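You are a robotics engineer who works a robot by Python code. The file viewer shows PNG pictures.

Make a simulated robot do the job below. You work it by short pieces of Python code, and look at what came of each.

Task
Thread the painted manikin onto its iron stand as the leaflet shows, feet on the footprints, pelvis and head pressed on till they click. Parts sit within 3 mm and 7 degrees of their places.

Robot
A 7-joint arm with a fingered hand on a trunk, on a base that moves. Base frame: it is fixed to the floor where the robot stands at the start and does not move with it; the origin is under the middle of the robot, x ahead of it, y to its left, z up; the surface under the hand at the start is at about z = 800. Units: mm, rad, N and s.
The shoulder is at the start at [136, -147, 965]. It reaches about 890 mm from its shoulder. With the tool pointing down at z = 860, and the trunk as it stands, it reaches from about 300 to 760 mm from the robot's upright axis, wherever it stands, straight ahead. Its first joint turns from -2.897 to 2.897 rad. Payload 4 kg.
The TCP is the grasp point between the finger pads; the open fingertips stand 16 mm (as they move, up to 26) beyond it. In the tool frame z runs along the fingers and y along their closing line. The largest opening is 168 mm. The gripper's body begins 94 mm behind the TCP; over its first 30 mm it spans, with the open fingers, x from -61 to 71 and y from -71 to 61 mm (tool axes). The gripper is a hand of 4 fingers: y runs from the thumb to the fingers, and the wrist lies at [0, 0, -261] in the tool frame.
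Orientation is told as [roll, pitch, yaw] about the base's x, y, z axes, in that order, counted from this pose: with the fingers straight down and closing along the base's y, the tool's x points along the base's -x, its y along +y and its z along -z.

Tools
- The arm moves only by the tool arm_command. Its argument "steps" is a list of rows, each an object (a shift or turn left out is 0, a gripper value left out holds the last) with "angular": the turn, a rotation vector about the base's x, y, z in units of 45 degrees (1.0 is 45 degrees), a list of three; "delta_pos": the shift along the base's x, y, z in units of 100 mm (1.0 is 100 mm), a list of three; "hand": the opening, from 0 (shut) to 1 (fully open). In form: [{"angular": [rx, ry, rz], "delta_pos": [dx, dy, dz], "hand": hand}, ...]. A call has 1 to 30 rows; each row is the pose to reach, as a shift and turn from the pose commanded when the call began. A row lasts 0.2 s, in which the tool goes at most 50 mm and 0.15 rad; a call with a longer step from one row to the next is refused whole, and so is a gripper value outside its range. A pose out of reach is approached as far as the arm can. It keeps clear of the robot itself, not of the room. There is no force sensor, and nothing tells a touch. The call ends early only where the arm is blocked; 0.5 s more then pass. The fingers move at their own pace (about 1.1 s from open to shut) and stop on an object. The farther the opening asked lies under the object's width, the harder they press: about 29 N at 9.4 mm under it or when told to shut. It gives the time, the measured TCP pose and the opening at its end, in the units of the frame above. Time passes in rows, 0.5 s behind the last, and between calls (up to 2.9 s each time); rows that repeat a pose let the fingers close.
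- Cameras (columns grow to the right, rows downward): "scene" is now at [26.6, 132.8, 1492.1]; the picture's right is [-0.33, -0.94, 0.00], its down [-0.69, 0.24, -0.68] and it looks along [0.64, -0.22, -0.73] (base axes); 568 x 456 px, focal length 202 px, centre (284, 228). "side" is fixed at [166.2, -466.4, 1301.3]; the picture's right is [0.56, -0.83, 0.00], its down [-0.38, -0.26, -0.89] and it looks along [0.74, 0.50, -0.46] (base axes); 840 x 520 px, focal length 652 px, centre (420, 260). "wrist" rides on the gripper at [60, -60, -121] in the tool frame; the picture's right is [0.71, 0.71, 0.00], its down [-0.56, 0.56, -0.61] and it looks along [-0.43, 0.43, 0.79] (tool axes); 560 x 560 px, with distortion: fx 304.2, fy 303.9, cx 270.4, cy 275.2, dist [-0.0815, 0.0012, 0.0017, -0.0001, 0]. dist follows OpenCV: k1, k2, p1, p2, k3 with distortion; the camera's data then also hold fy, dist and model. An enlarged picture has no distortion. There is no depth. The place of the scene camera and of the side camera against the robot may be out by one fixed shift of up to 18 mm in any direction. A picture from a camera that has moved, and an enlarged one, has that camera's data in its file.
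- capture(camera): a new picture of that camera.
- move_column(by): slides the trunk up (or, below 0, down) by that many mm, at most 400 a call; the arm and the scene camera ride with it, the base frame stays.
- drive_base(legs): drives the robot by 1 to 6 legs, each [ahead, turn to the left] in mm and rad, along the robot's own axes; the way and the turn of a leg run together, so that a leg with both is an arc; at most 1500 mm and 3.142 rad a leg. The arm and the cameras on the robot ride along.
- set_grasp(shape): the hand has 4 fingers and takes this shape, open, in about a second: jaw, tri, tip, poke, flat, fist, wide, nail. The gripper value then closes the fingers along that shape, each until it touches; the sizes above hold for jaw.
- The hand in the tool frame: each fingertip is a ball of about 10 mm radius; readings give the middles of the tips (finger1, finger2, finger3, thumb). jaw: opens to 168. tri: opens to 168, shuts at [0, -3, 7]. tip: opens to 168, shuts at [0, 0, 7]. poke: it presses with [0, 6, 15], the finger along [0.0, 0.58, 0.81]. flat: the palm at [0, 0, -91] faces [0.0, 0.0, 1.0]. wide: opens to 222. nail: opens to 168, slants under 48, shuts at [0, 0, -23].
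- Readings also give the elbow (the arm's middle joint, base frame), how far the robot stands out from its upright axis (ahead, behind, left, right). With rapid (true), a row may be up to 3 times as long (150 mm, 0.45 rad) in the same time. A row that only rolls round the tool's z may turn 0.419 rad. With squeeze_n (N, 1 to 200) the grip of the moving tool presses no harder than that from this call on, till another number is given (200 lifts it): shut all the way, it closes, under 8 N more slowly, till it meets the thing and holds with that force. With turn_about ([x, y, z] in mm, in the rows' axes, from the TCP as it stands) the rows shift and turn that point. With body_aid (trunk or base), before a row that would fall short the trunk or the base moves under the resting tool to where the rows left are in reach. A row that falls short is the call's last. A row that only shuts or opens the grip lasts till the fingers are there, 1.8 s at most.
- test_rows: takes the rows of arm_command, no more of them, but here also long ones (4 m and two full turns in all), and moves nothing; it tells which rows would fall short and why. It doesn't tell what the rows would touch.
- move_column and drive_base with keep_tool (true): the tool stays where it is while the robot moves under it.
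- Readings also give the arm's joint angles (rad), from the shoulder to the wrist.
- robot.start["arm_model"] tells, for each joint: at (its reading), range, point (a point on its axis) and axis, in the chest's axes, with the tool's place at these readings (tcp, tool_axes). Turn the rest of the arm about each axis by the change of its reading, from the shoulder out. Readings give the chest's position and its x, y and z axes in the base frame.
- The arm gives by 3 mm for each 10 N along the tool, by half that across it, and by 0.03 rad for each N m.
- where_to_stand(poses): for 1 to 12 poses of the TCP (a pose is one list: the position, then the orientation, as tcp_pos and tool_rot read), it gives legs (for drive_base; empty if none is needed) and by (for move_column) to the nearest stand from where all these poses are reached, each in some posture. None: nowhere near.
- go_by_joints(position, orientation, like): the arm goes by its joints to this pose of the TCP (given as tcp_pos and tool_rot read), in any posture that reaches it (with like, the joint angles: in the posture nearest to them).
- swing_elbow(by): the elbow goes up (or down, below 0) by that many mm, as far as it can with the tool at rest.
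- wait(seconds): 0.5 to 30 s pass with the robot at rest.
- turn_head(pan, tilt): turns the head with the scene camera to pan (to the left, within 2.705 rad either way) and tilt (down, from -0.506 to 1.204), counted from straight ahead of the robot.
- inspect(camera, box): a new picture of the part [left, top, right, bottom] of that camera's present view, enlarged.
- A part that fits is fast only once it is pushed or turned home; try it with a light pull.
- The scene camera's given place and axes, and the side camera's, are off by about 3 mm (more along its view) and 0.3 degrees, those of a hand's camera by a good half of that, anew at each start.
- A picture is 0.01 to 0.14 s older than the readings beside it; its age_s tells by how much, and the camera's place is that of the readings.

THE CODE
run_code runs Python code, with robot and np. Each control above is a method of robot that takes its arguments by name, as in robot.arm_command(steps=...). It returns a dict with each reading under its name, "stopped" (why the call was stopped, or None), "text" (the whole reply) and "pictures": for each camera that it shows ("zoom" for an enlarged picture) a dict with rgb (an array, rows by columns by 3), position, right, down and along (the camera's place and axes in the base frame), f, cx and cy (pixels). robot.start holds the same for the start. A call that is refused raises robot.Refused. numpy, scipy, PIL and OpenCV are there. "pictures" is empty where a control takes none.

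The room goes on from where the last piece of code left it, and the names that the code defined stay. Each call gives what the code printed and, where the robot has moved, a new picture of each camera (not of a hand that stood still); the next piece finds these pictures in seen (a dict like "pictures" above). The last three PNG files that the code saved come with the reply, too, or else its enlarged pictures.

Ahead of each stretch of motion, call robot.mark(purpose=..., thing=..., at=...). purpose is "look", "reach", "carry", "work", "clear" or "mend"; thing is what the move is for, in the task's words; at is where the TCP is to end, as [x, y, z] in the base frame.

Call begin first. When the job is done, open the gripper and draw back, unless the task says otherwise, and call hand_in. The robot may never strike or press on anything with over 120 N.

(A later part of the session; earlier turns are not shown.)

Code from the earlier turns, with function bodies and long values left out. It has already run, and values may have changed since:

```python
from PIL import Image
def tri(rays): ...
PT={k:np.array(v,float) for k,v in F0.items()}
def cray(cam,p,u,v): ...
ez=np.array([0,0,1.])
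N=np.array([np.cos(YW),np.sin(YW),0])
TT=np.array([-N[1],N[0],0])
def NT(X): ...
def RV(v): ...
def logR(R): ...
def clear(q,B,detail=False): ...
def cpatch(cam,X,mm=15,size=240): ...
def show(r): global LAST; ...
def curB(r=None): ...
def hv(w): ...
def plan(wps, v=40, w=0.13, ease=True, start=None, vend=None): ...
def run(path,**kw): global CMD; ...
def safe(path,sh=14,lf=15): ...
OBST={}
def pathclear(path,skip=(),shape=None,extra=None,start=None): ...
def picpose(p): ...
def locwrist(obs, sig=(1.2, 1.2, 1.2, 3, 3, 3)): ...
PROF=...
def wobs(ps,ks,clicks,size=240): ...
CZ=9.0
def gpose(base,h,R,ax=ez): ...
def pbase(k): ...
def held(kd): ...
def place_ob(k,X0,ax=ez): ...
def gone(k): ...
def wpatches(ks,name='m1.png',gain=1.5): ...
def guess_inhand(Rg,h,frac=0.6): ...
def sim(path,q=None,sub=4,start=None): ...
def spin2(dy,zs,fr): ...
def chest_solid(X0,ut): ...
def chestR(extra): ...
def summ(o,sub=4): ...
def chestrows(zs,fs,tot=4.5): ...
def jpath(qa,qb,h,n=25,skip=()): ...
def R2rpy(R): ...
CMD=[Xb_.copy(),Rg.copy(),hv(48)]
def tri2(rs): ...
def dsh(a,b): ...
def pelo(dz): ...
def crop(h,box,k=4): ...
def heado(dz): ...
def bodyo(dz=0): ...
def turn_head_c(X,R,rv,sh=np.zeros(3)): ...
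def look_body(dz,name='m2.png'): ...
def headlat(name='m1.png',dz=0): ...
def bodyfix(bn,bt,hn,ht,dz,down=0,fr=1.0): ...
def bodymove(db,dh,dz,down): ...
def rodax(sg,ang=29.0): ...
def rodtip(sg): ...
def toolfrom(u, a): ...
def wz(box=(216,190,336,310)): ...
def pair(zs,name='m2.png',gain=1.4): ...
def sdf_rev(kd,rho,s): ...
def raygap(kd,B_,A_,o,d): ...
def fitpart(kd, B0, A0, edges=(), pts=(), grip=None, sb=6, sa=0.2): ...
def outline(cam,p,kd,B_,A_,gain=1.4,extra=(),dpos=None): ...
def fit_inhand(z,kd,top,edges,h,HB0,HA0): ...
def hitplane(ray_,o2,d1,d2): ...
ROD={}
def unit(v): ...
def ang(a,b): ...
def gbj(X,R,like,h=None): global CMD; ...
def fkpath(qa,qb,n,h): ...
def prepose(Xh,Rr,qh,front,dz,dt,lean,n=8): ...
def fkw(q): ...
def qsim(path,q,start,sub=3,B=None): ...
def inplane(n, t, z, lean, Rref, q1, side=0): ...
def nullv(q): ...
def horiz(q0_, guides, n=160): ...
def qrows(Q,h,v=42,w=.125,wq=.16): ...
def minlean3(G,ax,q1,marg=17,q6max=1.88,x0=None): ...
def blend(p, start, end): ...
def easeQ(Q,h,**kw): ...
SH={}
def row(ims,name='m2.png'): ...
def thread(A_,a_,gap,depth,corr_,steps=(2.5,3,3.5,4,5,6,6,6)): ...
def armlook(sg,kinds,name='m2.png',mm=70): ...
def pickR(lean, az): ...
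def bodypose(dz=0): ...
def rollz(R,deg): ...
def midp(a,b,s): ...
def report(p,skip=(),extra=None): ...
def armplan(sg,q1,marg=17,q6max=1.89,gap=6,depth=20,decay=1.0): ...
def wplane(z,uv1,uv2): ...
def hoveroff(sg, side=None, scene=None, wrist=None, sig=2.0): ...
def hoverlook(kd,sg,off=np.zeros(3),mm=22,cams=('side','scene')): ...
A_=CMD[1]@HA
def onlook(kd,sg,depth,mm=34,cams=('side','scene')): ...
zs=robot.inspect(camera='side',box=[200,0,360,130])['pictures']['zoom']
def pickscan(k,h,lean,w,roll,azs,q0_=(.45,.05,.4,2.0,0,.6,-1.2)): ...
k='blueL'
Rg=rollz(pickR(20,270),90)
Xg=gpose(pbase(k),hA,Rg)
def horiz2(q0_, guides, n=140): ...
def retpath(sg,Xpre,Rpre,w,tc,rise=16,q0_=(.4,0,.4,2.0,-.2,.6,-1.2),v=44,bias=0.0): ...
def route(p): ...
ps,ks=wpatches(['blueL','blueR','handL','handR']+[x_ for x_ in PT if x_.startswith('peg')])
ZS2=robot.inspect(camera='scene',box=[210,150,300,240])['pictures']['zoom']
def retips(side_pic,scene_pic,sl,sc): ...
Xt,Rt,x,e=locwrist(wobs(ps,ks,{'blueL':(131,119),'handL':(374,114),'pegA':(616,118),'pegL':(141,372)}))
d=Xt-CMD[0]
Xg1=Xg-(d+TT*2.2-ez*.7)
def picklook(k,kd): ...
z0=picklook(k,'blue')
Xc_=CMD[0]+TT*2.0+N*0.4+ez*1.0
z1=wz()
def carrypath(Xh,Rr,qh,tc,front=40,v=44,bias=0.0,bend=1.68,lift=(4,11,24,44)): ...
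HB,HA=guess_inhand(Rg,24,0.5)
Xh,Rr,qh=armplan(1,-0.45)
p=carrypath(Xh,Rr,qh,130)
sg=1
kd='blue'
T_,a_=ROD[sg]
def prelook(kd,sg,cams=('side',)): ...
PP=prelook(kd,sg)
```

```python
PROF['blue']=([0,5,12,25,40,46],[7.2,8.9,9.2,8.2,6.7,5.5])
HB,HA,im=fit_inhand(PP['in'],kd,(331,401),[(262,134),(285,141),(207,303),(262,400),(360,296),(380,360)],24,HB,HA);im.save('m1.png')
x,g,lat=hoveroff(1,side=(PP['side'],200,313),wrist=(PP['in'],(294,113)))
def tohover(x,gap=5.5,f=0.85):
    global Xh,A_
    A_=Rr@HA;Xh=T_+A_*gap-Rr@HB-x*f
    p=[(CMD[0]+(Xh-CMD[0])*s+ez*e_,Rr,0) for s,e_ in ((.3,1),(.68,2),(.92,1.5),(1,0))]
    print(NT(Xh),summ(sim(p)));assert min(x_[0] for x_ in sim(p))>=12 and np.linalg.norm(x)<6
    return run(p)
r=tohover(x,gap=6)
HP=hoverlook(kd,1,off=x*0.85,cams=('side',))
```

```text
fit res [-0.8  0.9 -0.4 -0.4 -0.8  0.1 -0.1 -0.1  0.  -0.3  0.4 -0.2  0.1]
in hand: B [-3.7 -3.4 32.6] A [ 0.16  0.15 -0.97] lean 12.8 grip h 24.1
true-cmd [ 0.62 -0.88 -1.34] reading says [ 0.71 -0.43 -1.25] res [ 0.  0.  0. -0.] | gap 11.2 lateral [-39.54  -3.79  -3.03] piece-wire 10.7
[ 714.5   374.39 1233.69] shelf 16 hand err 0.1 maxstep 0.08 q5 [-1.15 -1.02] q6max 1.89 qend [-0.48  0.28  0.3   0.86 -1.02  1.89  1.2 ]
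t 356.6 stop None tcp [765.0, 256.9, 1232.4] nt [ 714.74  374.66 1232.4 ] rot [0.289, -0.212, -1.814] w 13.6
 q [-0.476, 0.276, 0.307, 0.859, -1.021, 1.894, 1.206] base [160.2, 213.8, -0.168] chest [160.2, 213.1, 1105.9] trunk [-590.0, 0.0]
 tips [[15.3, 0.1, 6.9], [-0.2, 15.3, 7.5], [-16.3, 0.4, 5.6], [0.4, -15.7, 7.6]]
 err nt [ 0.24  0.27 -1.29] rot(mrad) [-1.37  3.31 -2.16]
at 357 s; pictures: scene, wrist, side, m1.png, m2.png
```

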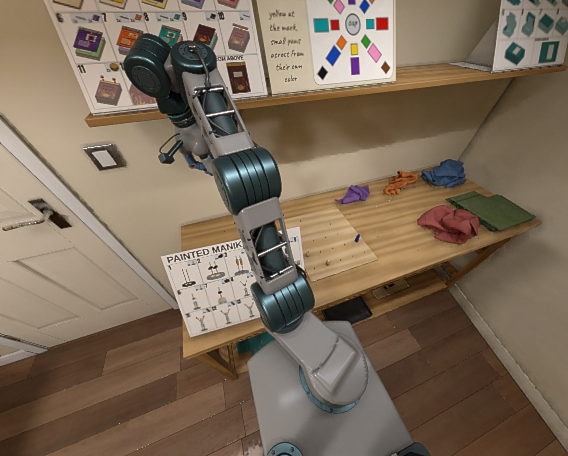

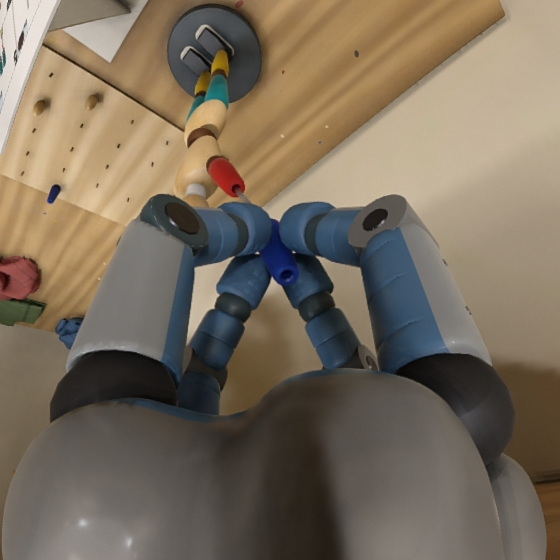

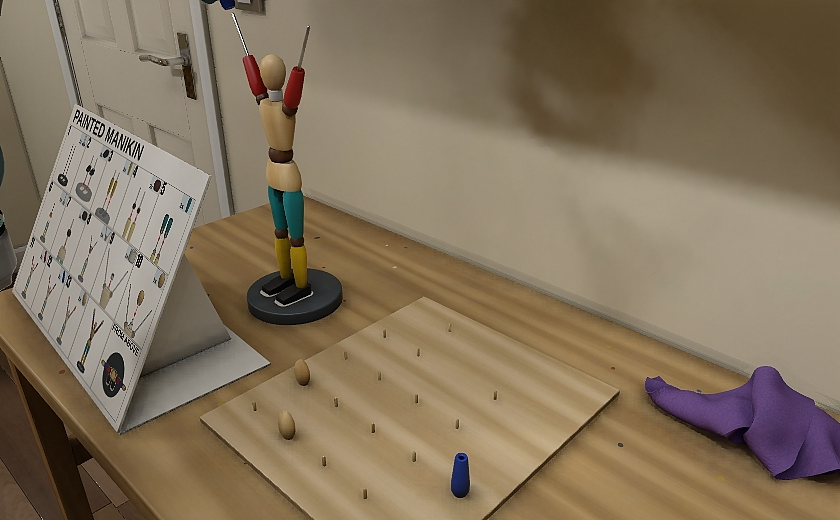

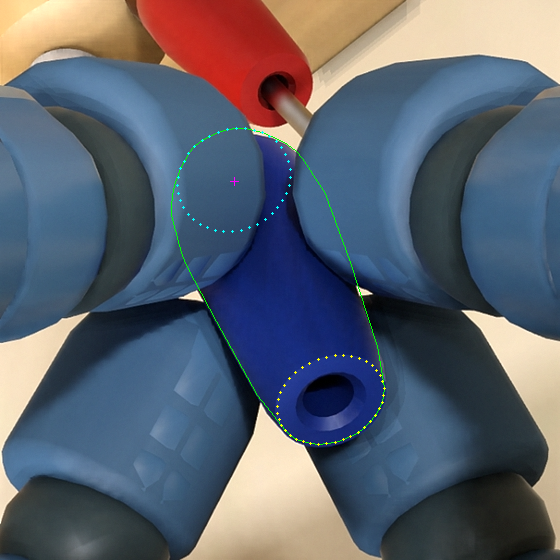

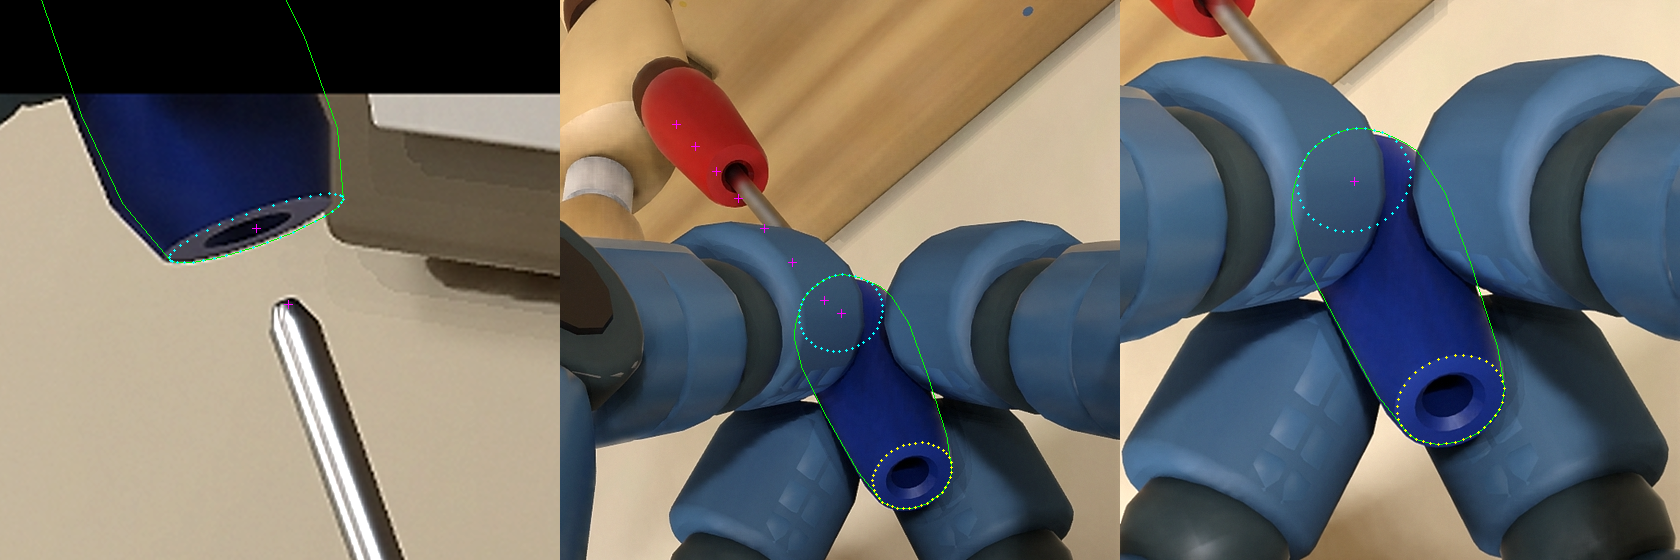

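```python
HB,HA,im=fit_inhand(HP['in'],kd,(329,401),[(262,135),(285,141),(207,303),(261,400),(359,296),(378,360)],24,HB,HA)
x,g,lat=hoveroff(1,side=(HP['side'],248,231),wrist=(HP['wrist'],(206,211)))
x2,g2,lat2=hoveroff(1,side=(HP['side'],248,231),wrist=(HP['in'],(133,44)))
A_=CMD[1]@HA
```

```text
fit res [-1.   1.1 -0.4 -0.6 -0.9 -0.1 -0.2 -0.2  0.  -0.1  0.4 -0.2  0.1]
in hand: B [-3.7 -3.1 32.7] A [ 0.16  0.14 -0.98] lean 12.3 grip h 24.2
true-cmd [-0.9  -1.3  -1.19] reading says [ 0.11  0.21 -1.29] res [ 0.  -0.   0.1 -0.2] | gap 5.9 lateral [-1.09 -0.52  0.07] piece-wire 11.3
true-cmd [-0.81 -1.14 -1.21] reading says [ 0.11  0.21 -1.29] res [ 0.  -0.   0.  -0.2] | gap 5.9 lateral [-0.99 -0.37  0.03] piece-wire 11.3
at 357 s; pictures: none, as the robot has not moved
```

```python
p=thread(A_,a_,5.9,20,-(lat+lat2)/2*0.9)
print(len(p),summ(sim(p)))
robot.mark(purpose='carry',thing='blue forearm',at=[float(x_) for x_ in p[-1][0]])
r=run(p,squeeze_n=1.3)
P_=onlook(kd,1,20,cams=('side',));S=bodypose()
```

```text
7 shelf 15 hand err 0.0 maxstep 0.06 q5 [-1.26 -1.02] q6max 1.89 qend [-0.48  0.33  0.32  0.91 -1.26  1.84  1.4 ]
t 358.3 stop None tcp [766.4, 247.1, 1209.3] nt [ 717.67  365.2  1209.3 ] rot [0.292, -0.21, -1.814] w 11.2
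 q [-0.476, 0.33, 0.328, 0.909, -1.267, 1.845, 1.41] base [160.2, 213.8, -0.168] chest [160.1, 213.2, 1105.9] trunk [-590.0, 0.0]
 tips [[16.5, 0.2, 6.7], [0.0, 15.7, 8.0], [-15.8, -0.3, 7.6], [0.4, -15.7, 7.6]]
 err nt [-0.46  0.22 -0.61] rot(mrad) [ 0.38  0.22 -1.53]
body vs clicked (across, up): [(0.0, 0.0), (0.0, 0.0), (-0.17, 0.0), (0.33, -0.17)]
at 358 s; pictures: scene, wrist, side, m2.png
```

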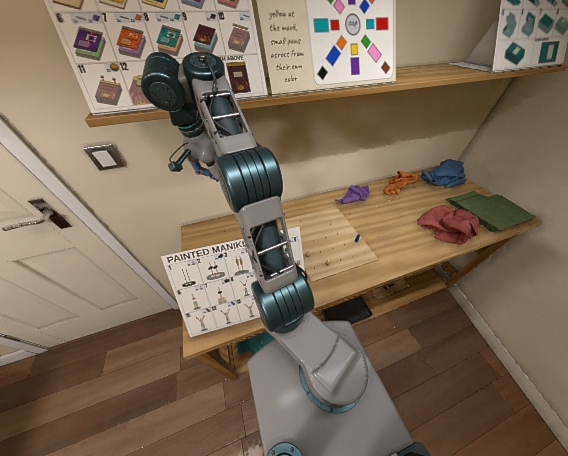

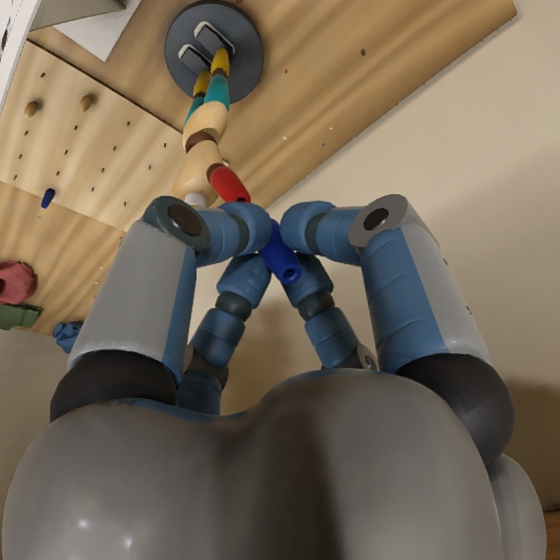

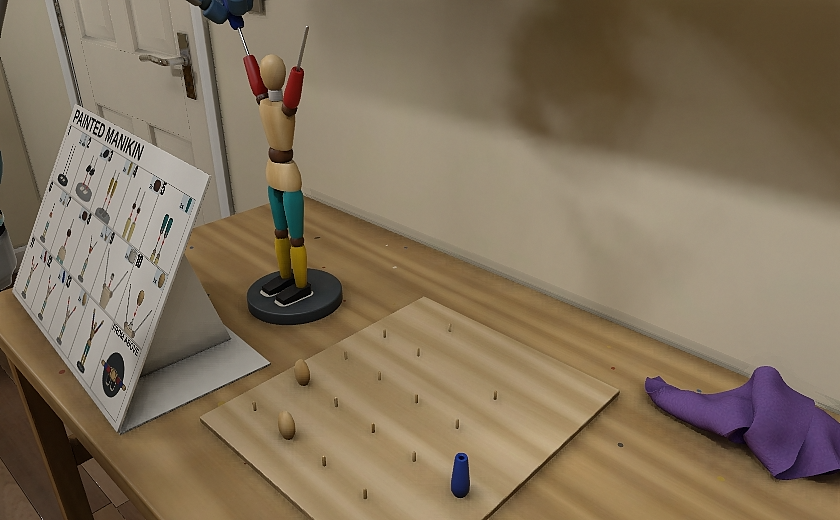

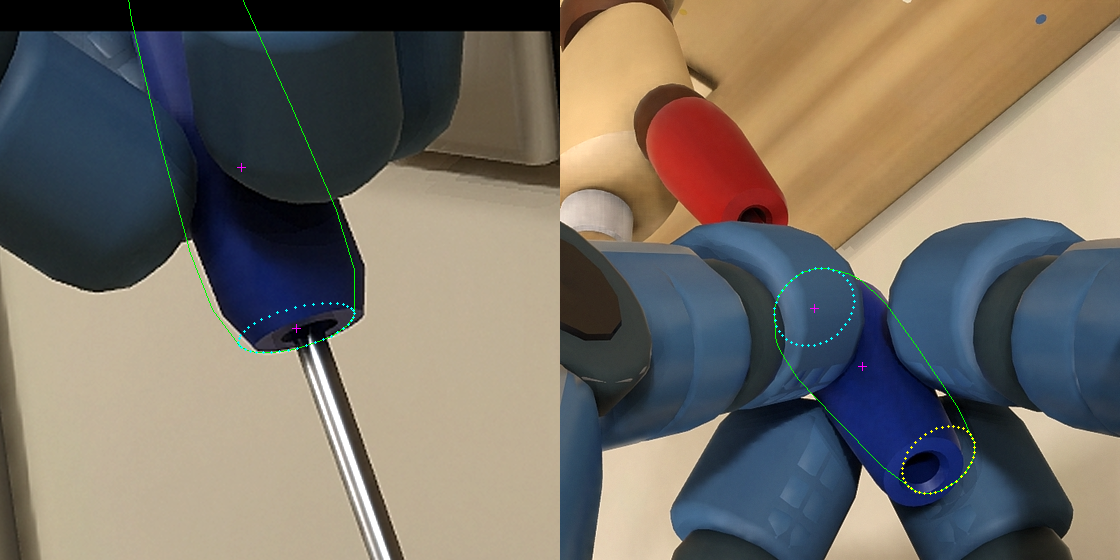

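```python
robot.mark(purpose='clear',thing='blue forearm',at=[float(x_) for x_ in CMD[0]])
r=run([(CMD[0],CMD[1],hv(32))],squeeze_n=8)
S=bodypose()
zs=robot.inspect(camera='side',box=[200,0,360,130])['pictures']['zoom'];Image.fromarray(np.clip(zs['rgb']*1.4,0,255).astype(np.uint8)).save('m3.png')
place_ob('blueL',SH[1]+ROD[1][1]*52,ROD[1][1])
k='blueR';hA=25.0;Rg=pickR(18,170);Xg=gpose(pbase(k),hA,Rg);Xpre=Xg+ez*55
p=retpath(1,Xpre,Rg,34,90,q0_=(.75,.15,.4,2.1,-.2,.4,-1.4),bias=.008);report(p);route(p);pathclear(p[3:],start=p[2])
```

```text
t 359.6 stop None tcp [766.5, 247.0, 1209.2] nt [ 717.79  365.12 1209.2 ] rot [0.292, -0.21, -1.814] w 30.1
 q [-0.476, 0.33, 0.328, 0.909, -1.269, 1.843, 1.41] base [160.2, 213.8, -0.168] chest [160.2, 213.1, 1105.9] trunk [-590.0, 0.0]
 tips [[26.2, 0.6, 7.1], [-0.3, 25.4, 7.0], [-25.8, 0.0, 6.6], [0.3, -25.4, 7.3]]
 err nt [-0.34  0.14 -0.71] rot(mrad) [ 0.38  0.22 -1.53]
body vs clicked (across, up): [(0.0, 0.0), (0.0, 0.0), (-0.17, 0.0), (0.33, -0.17)]
21 mm [7, 10, 21, 41, 43, 44, 42, 43, 44, 44, 31, 27, 44, 44, 44, 44, 42, 44, 44, 31, 13] rot max 0.131
 tilt 0.01 step 0.37 err 0.1 end [ 1.2  -0.49  0.38  2.05 -0.19  0.44 -1.22]
 tilt -0.01 step 0.24 err 0.1 end [ 0.76  0.16  0.33  2.14 -0.23  0.43 -1.42]
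shelf 19 hand err 0.2 maxstep 0.26 q5 [-1.27 0.13] q6max 1.87 qend [ 0.97 -0.16  0.34  2.12 -0.21  0.42 -1.32]
rows 21 min shelf (19, 'hand') min leaflet (78, 'l1') max ik err 0.2 q end [ 1.01 -0.22  0.34  2.11 -0.2   0.42 -1.31]
parts clear 11.5 chestp [718, 366, 1212]
[[718, 368, 1216], [693, 374, 1227], [655, 300, 1228], [651, 215, 1233], [647, 129, 1231], [654, 64, 1194], [649, 13, 1146], [637, -41, 1078], [622, -88, 1008], [602, -130, 934], [590, -148, 896]]
parts clear 19.4 chestp [686, 363, 1227]
at 360 s; pictures: scene, wrist, side, m3.png
```

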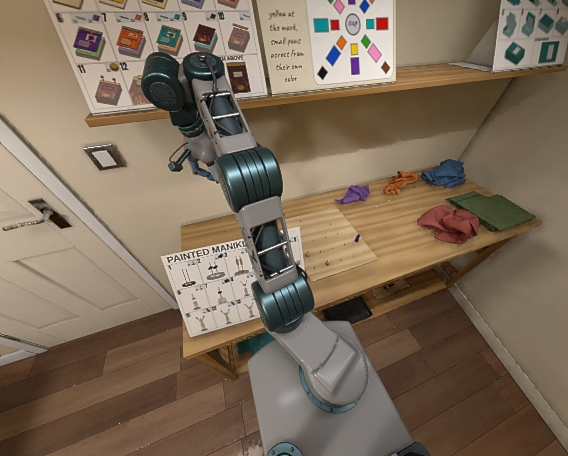

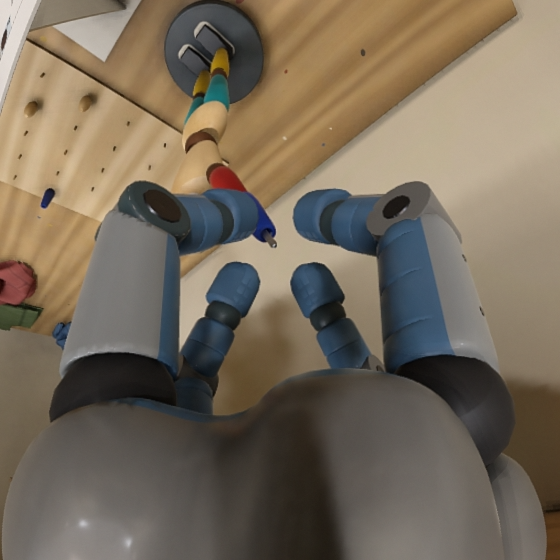

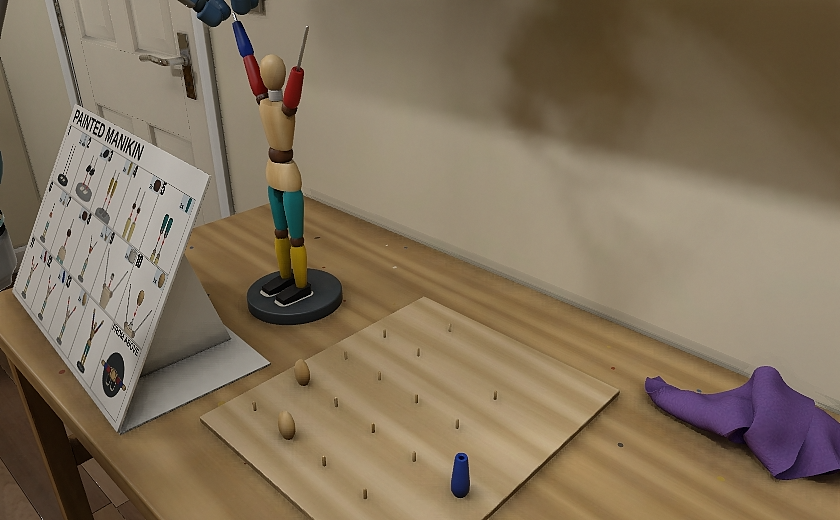

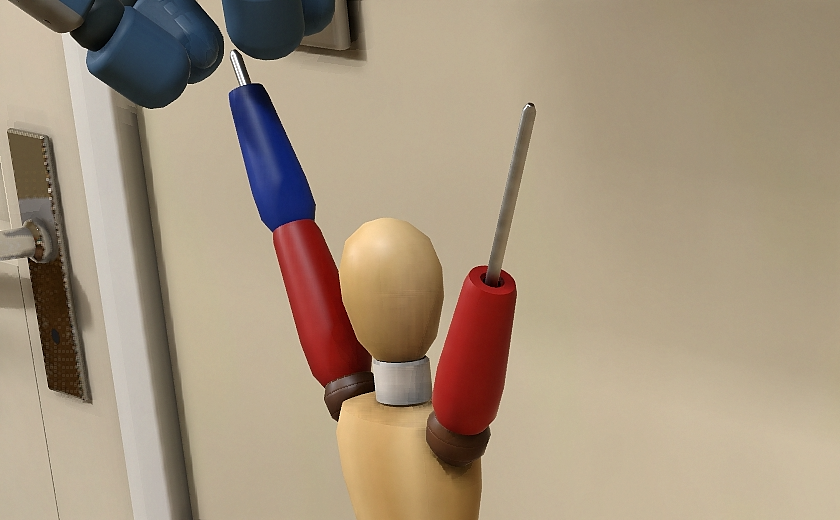

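```python
p=retpath(1,Xpre,Rg,34,90,q0_=(.75,.15,.4,2.1,-.2,.4,-1.4),bias=.002);report(p);assert pathclear(p[3:],start=p[2])>15
robot.mark(purpose='reach',thing='blue forearm',at=[float(x_) for x_ in Xg])
r=run(p)
S=bodypose()
ps,ks=wpatches(['blueR','handL','handR']+[x_ for x_ in PT if x_.startswith('peg')]);print(ks)
ZS2=robot.inspect(camera='scene',box=[210,150,300,240])['pictures']['zoom'];Image.fromarray(ZS2['rgb']).save('m2.png')
print({k_:np.round(NT(v_[0,:3]),1).tolist() for k_,v_ in OBST.items() if k_.startswith('peg')})
```

```text
21 mm [7, 10, 21, 41, 43, 44, 42, 43, 44, 44, 31, 27, 44, 44, 44, 44, 42, 44, 44, 31, 13] rot max 0.13
 tilt 0.01 step 0.31 err 0.1 end [ 1.07 -0.3   0.35  2.09 -0.2   0.43 -1.28]
 tilt -0.01 step 0.23 err 0.1 end [ 0.62  0.37  0.34  2.11 -0.25  0.45 -1.48]
shelf 19 hand err 0.2 maxstep 0.24 q5 [-1.27 0.06] q6max 1.87 qend [ 0.85  0.03  0.33  2.13 -0.23  0.43 -1.38]
rows 21 min shelf (19, 'hand') min leaflet (78, 'l1') max ik err 0.2 q end [ 0.86  0.    0.33  2.13 -0.22  0.43 -1.37]
parts clear 11.5 chestp [718, 366, 1212]
parts clear 19.4 chestp [686, 363, 1227]
t 364.3 stop None tcp [558.8, -240.1, 894.8] nt [ 589.74 -148.7   894.8 ] rot [0.224, -0.223, -1.142] w 31.6
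 q [0.81, 0.089, 0.333, 2.135, -0.229, 0.424, -1.403] base [160.2, 213.8, -0.168] chest [160.3, 213.0, 1106.0] trunk [-590.0, 0.0]
 tips [[26.8, -0.6, 6.5], [-0.3, 25.4, 7.0], [-25.8, 0.0, 6.6], [0.5, -26.2, 6.9]]
 err nt [-0.43 -1.04 -1.06] rot(mrad) [-3.25 -0.01  1.43]
body vs clicked (across, up): [(9.83, 175.67), (12.33, 160.0), (12.17, 118.0), (37.0, -114.17)]
['blueR', 'pegT', 'pegE']
{'pegA': [593.8, 37.5, 809.3], 'pegB': [526.3, 99.5, 809.3], 'pegC': [526.0, -24.5, 809.3], 'pegD': [525.5, -86.0, 809.3], 'pegE': [729.8, 37.0, 809.3], 'pegF': [661.5, -24.5, 809.3], 'pegG': [593.0, -86.0, 809.3]}
at 364 s; pictures: scene, wrist, side, m1.png, m2.png
```

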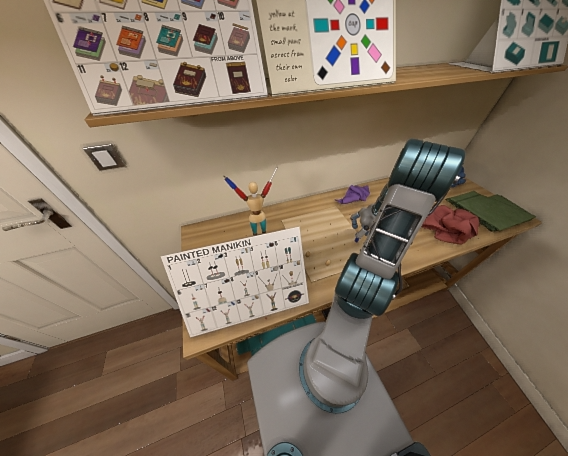

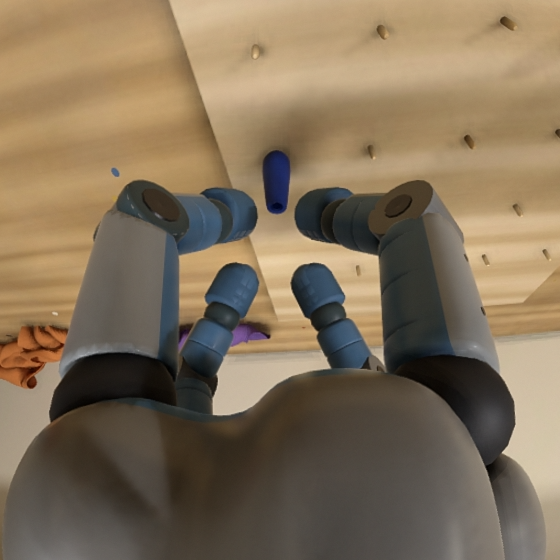

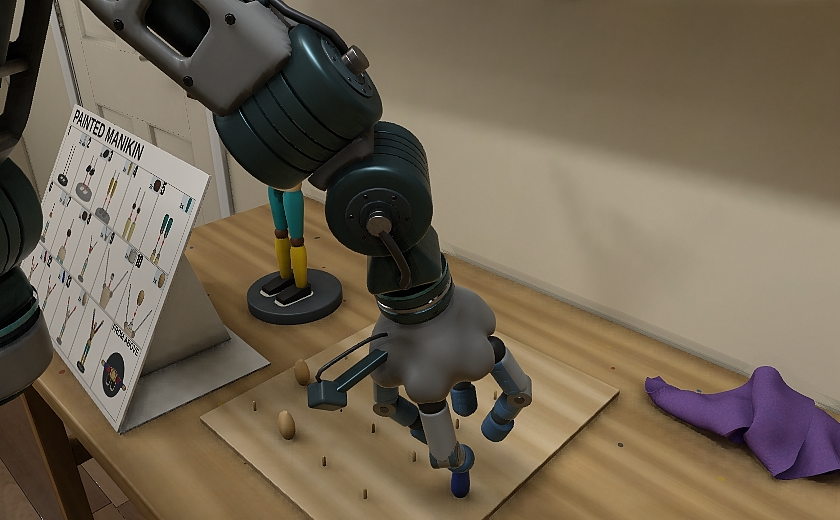

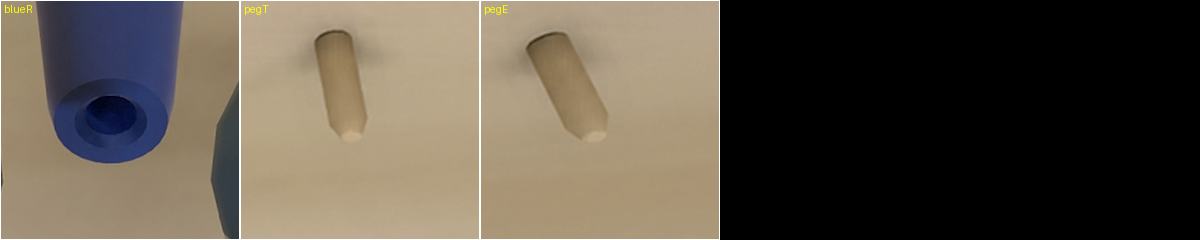

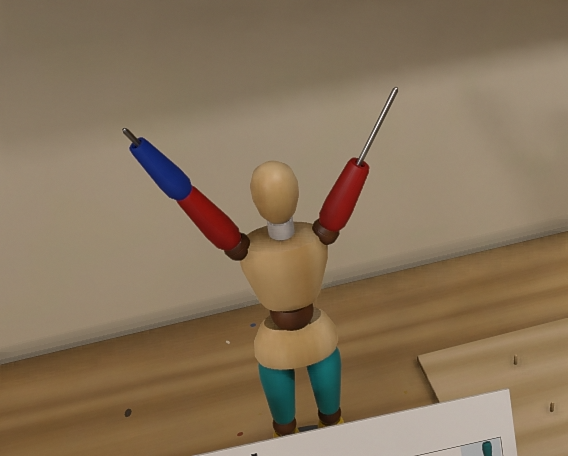

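```python
retips(zs,ZS2,{1:(234,50),-1:(530.5,104)},{1:(124,129),-1:(396,88)})
print(ROD)
import inspect as _i
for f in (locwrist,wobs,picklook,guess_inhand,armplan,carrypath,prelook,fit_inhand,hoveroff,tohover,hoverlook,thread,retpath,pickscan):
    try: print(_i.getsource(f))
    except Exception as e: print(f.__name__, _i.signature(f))
print(k,hA,NT(Xg),NT(Xpre))
```

```text
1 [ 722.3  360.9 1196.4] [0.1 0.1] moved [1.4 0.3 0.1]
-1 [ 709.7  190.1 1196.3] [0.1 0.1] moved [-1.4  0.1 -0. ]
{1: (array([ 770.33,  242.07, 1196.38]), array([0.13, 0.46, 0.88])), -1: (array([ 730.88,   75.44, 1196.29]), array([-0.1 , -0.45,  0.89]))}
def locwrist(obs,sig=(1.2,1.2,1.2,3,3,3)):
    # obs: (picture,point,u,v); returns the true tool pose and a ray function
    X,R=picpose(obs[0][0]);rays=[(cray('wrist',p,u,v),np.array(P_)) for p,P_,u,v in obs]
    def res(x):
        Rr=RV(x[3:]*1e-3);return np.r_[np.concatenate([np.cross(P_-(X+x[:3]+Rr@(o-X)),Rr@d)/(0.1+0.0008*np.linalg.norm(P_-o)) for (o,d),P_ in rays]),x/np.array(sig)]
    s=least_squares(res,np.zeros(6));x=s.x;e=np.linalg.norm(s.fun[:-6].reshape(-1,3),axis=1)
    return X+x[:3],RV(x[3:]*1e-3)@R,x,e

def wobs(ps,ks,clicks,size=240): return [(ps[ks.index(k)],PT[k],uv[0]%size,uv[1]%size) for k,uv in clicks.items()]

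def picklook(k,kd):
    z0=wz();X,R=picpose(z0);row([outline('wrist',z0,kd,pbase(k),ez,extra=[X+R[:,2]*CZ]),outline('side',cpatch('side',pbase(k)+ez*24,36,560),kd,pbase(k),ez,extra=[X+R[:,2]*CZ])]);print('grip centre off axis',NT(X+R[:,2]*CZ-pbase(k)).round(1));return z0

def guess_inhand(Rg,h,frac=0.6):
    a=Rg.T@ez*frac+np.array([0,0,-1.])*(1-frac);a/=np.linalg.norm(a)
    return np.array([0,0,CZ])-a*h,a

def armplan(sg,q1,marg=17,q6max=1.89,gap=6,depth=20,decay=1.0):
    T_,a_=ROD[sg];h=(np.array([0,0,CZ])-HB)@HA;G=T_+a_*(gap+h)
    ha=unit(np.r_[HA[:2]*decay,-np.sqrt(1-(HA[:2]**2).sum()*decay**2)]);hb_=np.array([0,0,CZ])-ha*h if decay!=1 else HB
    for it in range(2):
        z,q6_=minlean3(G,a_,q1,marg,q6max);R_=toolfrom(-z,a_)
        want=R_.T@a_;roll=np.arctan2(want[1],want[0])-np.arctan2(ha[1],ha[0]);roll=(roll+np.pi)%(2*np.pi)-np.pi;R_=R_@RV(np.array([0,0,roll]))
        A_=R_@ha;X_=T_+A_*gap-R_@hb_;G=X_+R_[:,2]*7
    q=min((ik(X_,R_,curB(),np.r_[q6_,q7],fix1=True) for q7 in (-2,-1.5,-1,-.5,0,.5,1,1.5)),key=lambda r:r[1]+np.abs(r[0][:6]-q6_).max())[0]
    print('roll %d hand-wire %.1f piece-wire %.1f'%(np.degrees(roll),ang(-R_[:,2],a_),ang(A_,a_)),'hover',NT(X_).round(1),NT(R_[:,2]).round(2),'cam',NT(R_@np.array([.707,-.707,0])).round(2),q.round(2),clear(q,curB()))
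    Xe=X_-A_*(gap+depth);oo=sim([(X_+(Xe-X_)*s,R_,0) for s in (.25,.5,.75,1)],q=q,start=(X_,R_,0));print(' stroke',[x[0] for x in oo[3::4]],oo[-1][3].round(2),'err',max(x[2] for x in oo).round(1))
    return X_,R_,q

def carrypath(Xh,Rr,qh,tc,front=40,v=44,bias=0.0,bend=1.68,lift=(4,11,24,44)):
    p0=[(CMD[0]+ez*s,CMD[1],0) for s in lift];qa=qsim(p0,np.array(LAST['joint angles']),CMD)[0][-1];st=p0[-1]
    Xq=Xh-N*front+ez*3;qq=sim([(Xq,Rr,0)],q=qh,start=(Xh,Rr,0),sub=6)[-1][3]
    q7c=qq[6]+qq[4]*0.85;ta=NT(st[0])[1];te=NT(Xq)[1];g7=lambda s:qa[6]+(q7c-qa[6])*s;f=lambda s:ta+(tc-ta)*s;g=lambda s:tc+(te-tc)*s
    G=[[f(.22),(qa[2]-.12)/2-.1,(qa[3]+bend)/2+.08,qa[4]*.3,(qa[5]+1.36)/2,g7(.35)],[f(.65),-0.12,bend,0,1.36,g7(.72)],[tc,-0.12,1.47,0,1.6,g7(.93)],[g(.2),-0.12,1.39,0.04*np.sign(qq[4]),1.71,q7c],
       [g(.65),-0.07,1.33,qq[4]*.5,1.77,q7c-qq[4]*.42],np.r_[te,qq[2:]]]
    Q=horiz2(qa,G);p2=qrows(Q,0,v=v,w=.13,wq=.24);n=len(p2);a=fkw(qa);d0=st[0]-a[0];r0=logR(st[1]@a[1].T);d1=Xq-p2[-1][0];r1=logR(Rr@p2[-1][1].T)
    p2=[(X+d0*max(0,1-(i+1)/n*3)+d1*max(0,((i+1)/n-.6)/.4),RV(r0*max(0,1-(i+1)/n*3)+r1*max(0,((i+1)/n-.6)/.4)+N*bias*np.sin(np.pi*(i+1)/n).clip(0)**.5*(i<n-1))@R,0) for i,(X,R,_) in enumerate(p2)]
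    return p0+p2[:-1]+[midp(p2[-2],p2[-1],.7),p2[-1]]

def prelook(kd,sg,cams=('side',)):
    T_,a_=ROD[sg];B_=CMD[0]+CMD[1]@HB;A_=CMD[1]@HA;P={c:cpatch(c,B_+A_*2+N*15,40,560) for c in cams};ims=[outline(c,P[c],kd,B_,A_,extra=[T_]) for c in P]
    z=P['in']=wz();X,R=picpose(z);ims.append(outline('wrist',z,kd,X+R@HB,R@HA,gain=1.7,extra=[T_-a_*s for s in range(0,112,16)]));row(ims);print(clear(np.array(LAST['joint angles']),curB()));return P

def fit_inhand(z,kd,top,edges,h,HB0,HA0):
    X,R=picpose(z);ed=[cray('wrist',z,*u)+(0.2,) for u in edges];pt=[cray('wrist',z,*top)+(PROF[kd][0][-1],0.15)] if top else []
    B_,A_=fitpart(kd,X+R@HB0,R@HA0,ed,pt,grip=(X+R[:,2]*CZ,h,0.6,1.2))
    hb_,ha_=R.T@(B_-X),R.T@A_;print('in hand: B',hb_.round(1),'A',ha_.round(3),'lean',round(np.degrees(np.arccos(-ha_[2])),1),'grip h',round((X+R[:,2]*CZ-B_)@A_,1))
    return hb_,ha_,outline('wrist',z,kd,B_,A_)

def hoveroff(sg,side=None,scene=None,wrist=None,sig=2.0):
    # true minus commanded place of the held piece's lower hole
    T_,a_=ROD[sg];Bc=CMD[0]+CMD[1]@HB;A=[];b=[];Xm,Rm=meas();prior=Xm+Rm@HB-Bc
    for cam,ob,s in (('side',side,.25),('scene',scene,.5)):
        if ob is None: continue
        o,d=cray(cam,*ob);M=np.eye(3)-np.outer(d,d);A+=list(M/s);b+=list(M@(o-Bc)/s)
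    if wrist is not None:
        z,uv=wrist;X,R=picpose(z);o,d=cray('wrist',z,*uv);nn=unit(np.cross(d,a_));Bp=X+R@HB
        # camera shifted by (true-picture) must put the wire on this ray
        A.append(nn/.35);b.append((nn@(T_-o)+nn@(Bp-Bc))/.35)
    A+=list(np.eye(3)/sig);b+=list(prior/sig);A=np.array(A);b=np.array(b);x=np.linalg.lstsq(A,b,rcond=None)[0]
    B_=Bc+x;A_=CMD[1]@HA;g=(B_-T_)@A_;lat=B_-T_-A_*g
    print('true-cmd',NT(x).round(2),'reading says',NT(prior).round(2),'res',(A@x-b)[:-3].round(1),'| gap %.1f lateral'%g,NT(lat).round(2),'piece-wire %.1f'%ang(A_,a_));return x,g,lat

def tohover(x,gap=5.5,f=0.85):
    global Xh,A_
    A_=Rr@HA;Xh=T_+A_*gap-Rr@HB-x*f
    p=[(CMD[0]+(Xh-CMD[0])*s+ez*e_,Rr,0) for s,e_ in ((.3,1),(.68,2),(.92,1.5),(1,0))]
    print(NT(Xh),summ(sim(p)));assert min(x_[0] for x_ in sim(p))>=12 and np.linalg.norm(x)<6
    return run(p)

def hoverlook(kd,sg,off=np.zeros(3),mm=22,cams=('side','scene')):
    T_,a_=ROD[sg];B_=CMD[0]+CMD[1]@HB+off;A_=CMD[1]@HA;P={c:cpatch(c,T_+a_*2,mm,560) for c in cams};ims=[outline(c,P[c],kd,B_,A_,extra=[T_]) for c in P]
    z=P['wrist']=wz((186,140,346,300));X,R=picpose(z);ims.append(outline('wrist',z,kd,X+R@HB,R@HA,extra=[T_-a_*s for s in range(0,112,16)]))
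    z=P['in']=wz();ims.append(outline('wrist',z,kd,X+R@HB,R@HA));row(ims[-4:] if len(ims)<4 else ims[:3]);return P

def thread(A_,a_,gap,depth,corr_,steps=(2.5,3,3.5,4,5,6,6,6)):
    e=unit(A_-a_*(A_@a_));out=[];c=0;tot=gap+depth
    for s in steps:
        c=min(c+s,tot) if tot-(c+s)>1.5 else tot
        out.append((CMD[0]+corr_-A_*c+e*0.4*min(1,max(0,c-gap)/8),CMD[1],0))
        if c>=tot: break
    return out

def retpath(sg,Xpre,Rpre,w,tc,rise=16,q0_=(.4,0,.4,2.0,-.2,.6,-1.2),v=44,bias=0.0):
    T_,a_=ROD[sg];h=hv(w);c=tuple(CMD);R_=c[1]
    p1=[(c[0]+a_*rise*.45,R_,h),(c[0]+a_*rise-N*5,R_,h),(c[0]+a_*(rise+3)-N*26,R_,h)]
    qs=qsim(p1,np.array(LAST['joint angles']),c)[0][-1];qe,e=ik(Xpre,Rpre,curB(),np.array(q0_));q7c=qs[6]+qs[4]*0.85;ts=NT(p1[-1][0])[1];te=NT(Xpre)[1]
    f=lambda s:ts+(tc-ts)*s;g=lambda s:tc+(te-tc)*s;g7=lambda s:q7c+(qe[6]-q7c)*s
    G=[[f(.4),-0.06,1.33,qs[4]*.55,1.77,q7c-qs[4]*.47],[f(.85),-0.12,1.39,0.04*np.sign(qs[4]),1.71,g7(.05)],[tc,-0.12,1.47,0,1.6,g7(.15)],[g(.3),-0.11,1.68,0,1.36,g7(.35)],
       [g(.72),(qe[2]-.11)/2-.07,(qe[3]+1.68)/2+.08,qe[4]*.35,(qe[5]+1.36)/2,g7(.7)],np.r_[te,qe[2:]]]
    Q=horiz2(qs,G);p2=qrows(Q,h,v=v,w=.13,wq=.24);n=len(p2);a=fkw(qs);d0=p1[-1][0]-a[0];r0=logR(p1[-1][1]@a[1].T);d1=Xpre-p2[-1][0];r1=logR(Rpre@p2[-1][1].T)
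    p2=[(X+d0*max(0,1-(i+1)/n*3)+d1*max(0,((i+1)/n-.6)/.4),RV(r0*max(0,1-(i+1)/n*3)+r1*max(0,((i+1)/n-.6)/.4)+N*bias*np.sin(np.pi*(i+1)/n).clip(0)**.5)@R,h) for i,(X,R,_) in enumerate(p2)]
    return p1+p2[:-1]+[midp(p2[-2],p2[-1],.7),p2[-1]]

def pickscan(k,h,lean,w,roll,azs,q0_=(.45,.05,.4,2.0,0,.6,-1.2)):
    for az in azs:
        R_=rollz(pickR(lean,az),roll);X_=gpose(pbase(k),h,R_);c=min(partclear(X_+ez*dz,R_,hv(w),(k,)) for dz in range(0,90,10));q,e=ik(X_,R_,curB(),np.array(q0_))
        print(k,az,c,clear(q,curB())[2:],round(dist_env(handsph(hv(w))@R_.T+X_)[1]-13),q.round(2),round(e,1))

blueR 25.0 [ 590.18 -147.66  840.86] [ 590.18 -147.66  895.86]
at 364 s; pictures: none, as the robot has not moved
```

```python
import re
src=''
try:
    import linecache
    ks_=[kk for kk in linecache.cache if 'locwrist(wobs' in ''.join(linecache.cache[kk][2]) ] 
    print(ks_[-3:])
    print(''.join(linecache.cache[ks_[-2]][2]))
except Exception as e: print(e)
Xt,Rt,x,e=locwrist(wobs(ps,ks,{'blueR':(111,121),'pegT':(351,136),'pegE':(595,137)}))
print(NT(x[:3]).round(2),x[3:].round(1),e.round(1),'true-cmd',NT(Xt-CMD[0]).round(2), NT(Xt+Rt[:,2]*CZ-CMD[0]-CMD[1][:,2]*CZ).round(2))
```

```text
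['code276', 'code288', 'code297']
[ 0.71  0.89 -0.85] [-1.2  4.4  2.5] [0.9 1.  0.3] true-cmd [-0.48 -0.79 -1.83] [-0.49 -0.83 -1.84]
at 364 s; pictures: none, as the robot has not moved
```

```python
kk=sorted([c for c in linecache.cache if re.fullmatch(r'code\d+',c)],key=lambda s:int(s[4:]))
d=Xt-CMD[0]
Xg1=Xg-d*np.array([1,1,.8])
p=plan([(Xg1+ez*28,Rg,hv(34)),(Xg1,Rg,hv(29))],v=26)
safe(p);assert pathclear(p,skip=(k,))>3;pathclear(p)
r=run(p)
z0=picklook(k,'blue')
```

```text
rows 4 shelf 275 leaflet 131 ikerr 0.1 q [ 0.81  0.09  0.49  2.14 -0.22  0.27 -1.43]
parts clear 32.2 pegG [591, -147, 842]
parts clear 3.8 blueR [591, -147, 842]
t 365.6 stop None tcp [558.7, -239.4, 841.3] nt [ 589.53 -148.02  841.3 ] rot [0.224, -0.223, -1.144] w 29.6
 q [0.806, 0.087, 0.489, 2.147, -0.215, 0.26, -1.436] base [160.2, 213.8, -0.168] chest [160.2, 213.0, 1106.0] trunk [-590.0, 0.0]
 tips [[24.3, -0.7, 7.4], [-0.5, 24.1, 7.0], [-23.9, 0.0, 7.2], [0.2, -23.9, 5.1]]
 err nt [-1.12 -1.16 -1.03] rot(mrad) [-3.25 -0.01 -0.57]
grip centre off axis [-0.5 -0.8 26.3]
at 366 s; pictures: scene, wrist, side, m2.png
```

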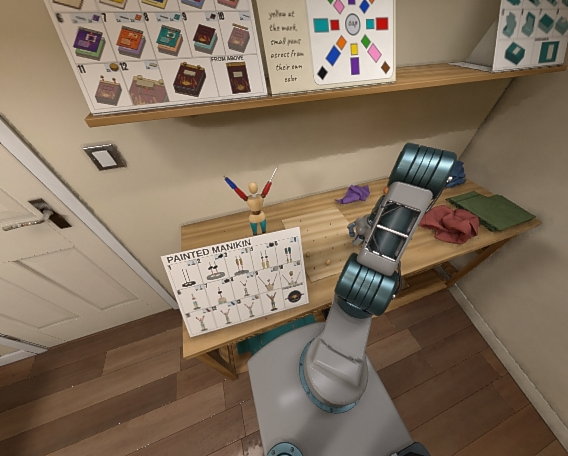

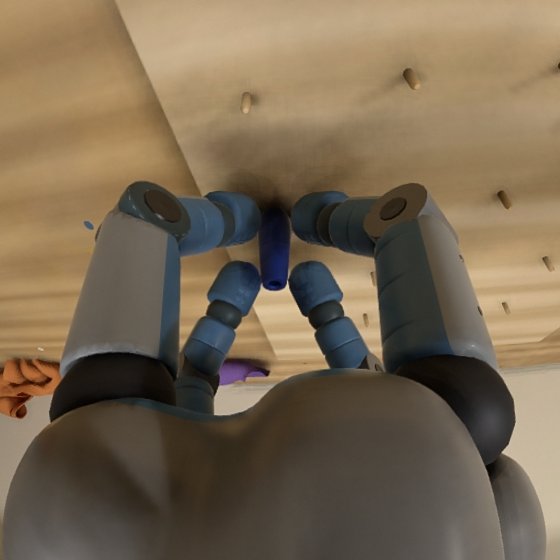

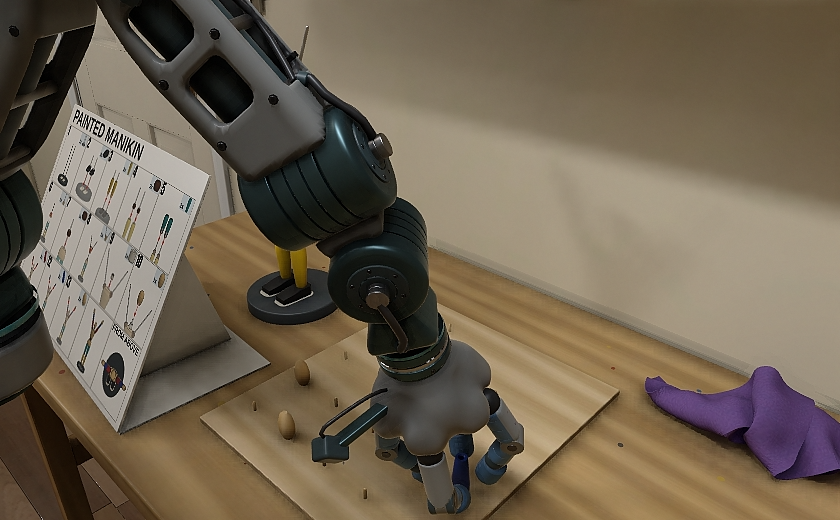

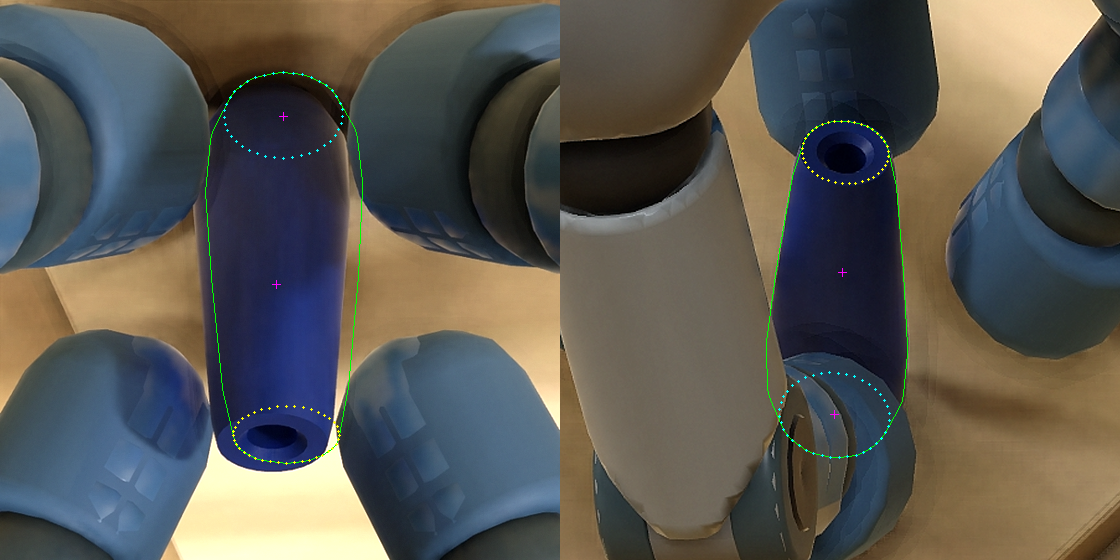

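```python
Xc_=CMD[0].copy()
r=run([(Xc_,Rg,hv(26)),(Xc_,Rg,0)],squeeze_n=1.8)
z1=wz();pair([z0,z1])
HB,HA=guess_inhand(Rg,25,0.5)
for q1_ in (0.2,0.3):
    Xh,Rr,qh=armplan(-1,q1_)
    for tc in (50,90):
        p=carrypath(Xh,Rr,qh,tc);report(p,skip=(k,),extra=held('blue'));route(p)
```

```text
t 367.0 stop None tcp [558.8, -239.3, 841.4] nt [ 589.61 -147.91  841.4 ] rot [0.224, -0.223, -1.144] w 15.7
 q [0.806, 0.086, 0.489, 2.147, -0.213, 0.26, -1.436] base [160.2, 213.8, -0.168] chest [160.2, 212.9, 1105.9] trunk [-590.0, 0.0]
 tips [[16.0, 0.3, 5.9], [0.1, 16.4, 6.2], [-16.3, -0.5, 6.0], [0.0, -16.7, 5.9]]
 err nt [-1.04 -1.05 -0.93] rot(mrad) [-3.25 -0.01 -0.57]
roll 0 hand-wire 16.2 piece-wire 7.2 hover [ 704.6  176.4 1233.4] [ 0.2   0.24 -0.95] cam [-0.58  0.81  0.09] [ 0.2  -0.13  0.2   1.    0.98  1.89 -0.83] (17, 'hand', 79, 'l1')
 stroke [19, 22, 25, 27] [ 0.18 -0.16  0.23  1.05  1.22  1.84 -1.03] err 0.1
20 mm [4, 7, 13, 20, 43, 43, 43, 39, 43, 43, 43, 43, 34, 31, 37, 25, 22, 22, 15, 6] rot max 0.131
 tilt 0.01 step 0.27 err 0.2 end [ 0.56 -0.68  0.11  1.1   1.09  1.83 -0.75]
 tilt -0.01 step 0.26 err 0.1 end [ 0.19 -0.11  0.05  1.18  1.03  1.87 -0.89]
shelf 55 hand err 0.2 maxstep 0.25 q5 [-0.23 1.07] q6max 1.85 qend [ 0.37 -0.4   0.06  1.16  1.07  1.85 -0.83]
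rows 20 min shelf (55, 'hand') min leaflet (81, 'l1') max ik err 0.2 q end [ 0.39 -0.44  0.07  1.15  1.07  1.85 -0.82]
parts clear 35.6 chestp [665, 176, 1236]
[[591, -147, 846], [591, -147, 866], [600, -138, 928], [613, -112, 1009], [620, -74, 1081], [630, -24, 1150], [640, 35, 1200], [637, 91, 1236], [648, 137, 1232], [661, 171, 1236]]
21 mm [4, 7, 13, 20, 42, 42, 42, 41, 42, 42, 42, 42, 42, 31, 29, 27, 17, 15, 15, 11, 5] rot max 0.13
 tilt 0.01 step 0.25 err 0.2 end [ 0.52 -0.63  0.1   1.11  1.09  1.84 -0.77]
 tilt -0.01 step 0.24 err 0.2 end [ 0.13 -0.03  0.05  1.18  1.02  1.88 -0.91]
shelf 55 hand err 0.2 maxstep 0.24 q5 [-0.23 1.07] q6max 1.86 qend [ 0.32 -0.33  0.06  1.17  1.07  1.86 -0.85]
rows 21 min shelf (55, 'hand') min leaflet (79, 'l1') max ik err 0.1 q end [ 0.35 -0.37  0.06  1.16  1.07  1.85 -0.84]
parts clear 35.6 chestp [665, 176, 1236]
[[591, -147, 846], [591, -147, 866], [601, -137, 926], [618, -109, 1002], [628, -66, 1072], [641, -15, 1136], [654, 52, 1184], [650, 98, 1222], [648, 136, 1234], [654, 165, 1233], [665, 176, 1236]]
Traceback (most recent call last):
  File "code300", line 6, in <module>
    Xh,Rr,qh=armplan(-1,q1_)
             ~~~~~~~^^^^^^^^
  File "code278", line 8, in armplan
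    z,q6_=minlean3(G,a_,q1,marg,q6max);R_=toolfrom(-z,a_)
          ~~~~~~~~^^^^^^^^^^^^^^^^^^^^
  File "code266", line 8, in minlean3
    assert np.abs(cons[0]['fun'](s.x)).max()<.01
           ^^^^^^^^^^^^^^^^^^^^^^^^^^^^^^^^^^^^^
AssertionError
at 367 s; pictures: scene, wrist, side, m2.png
```

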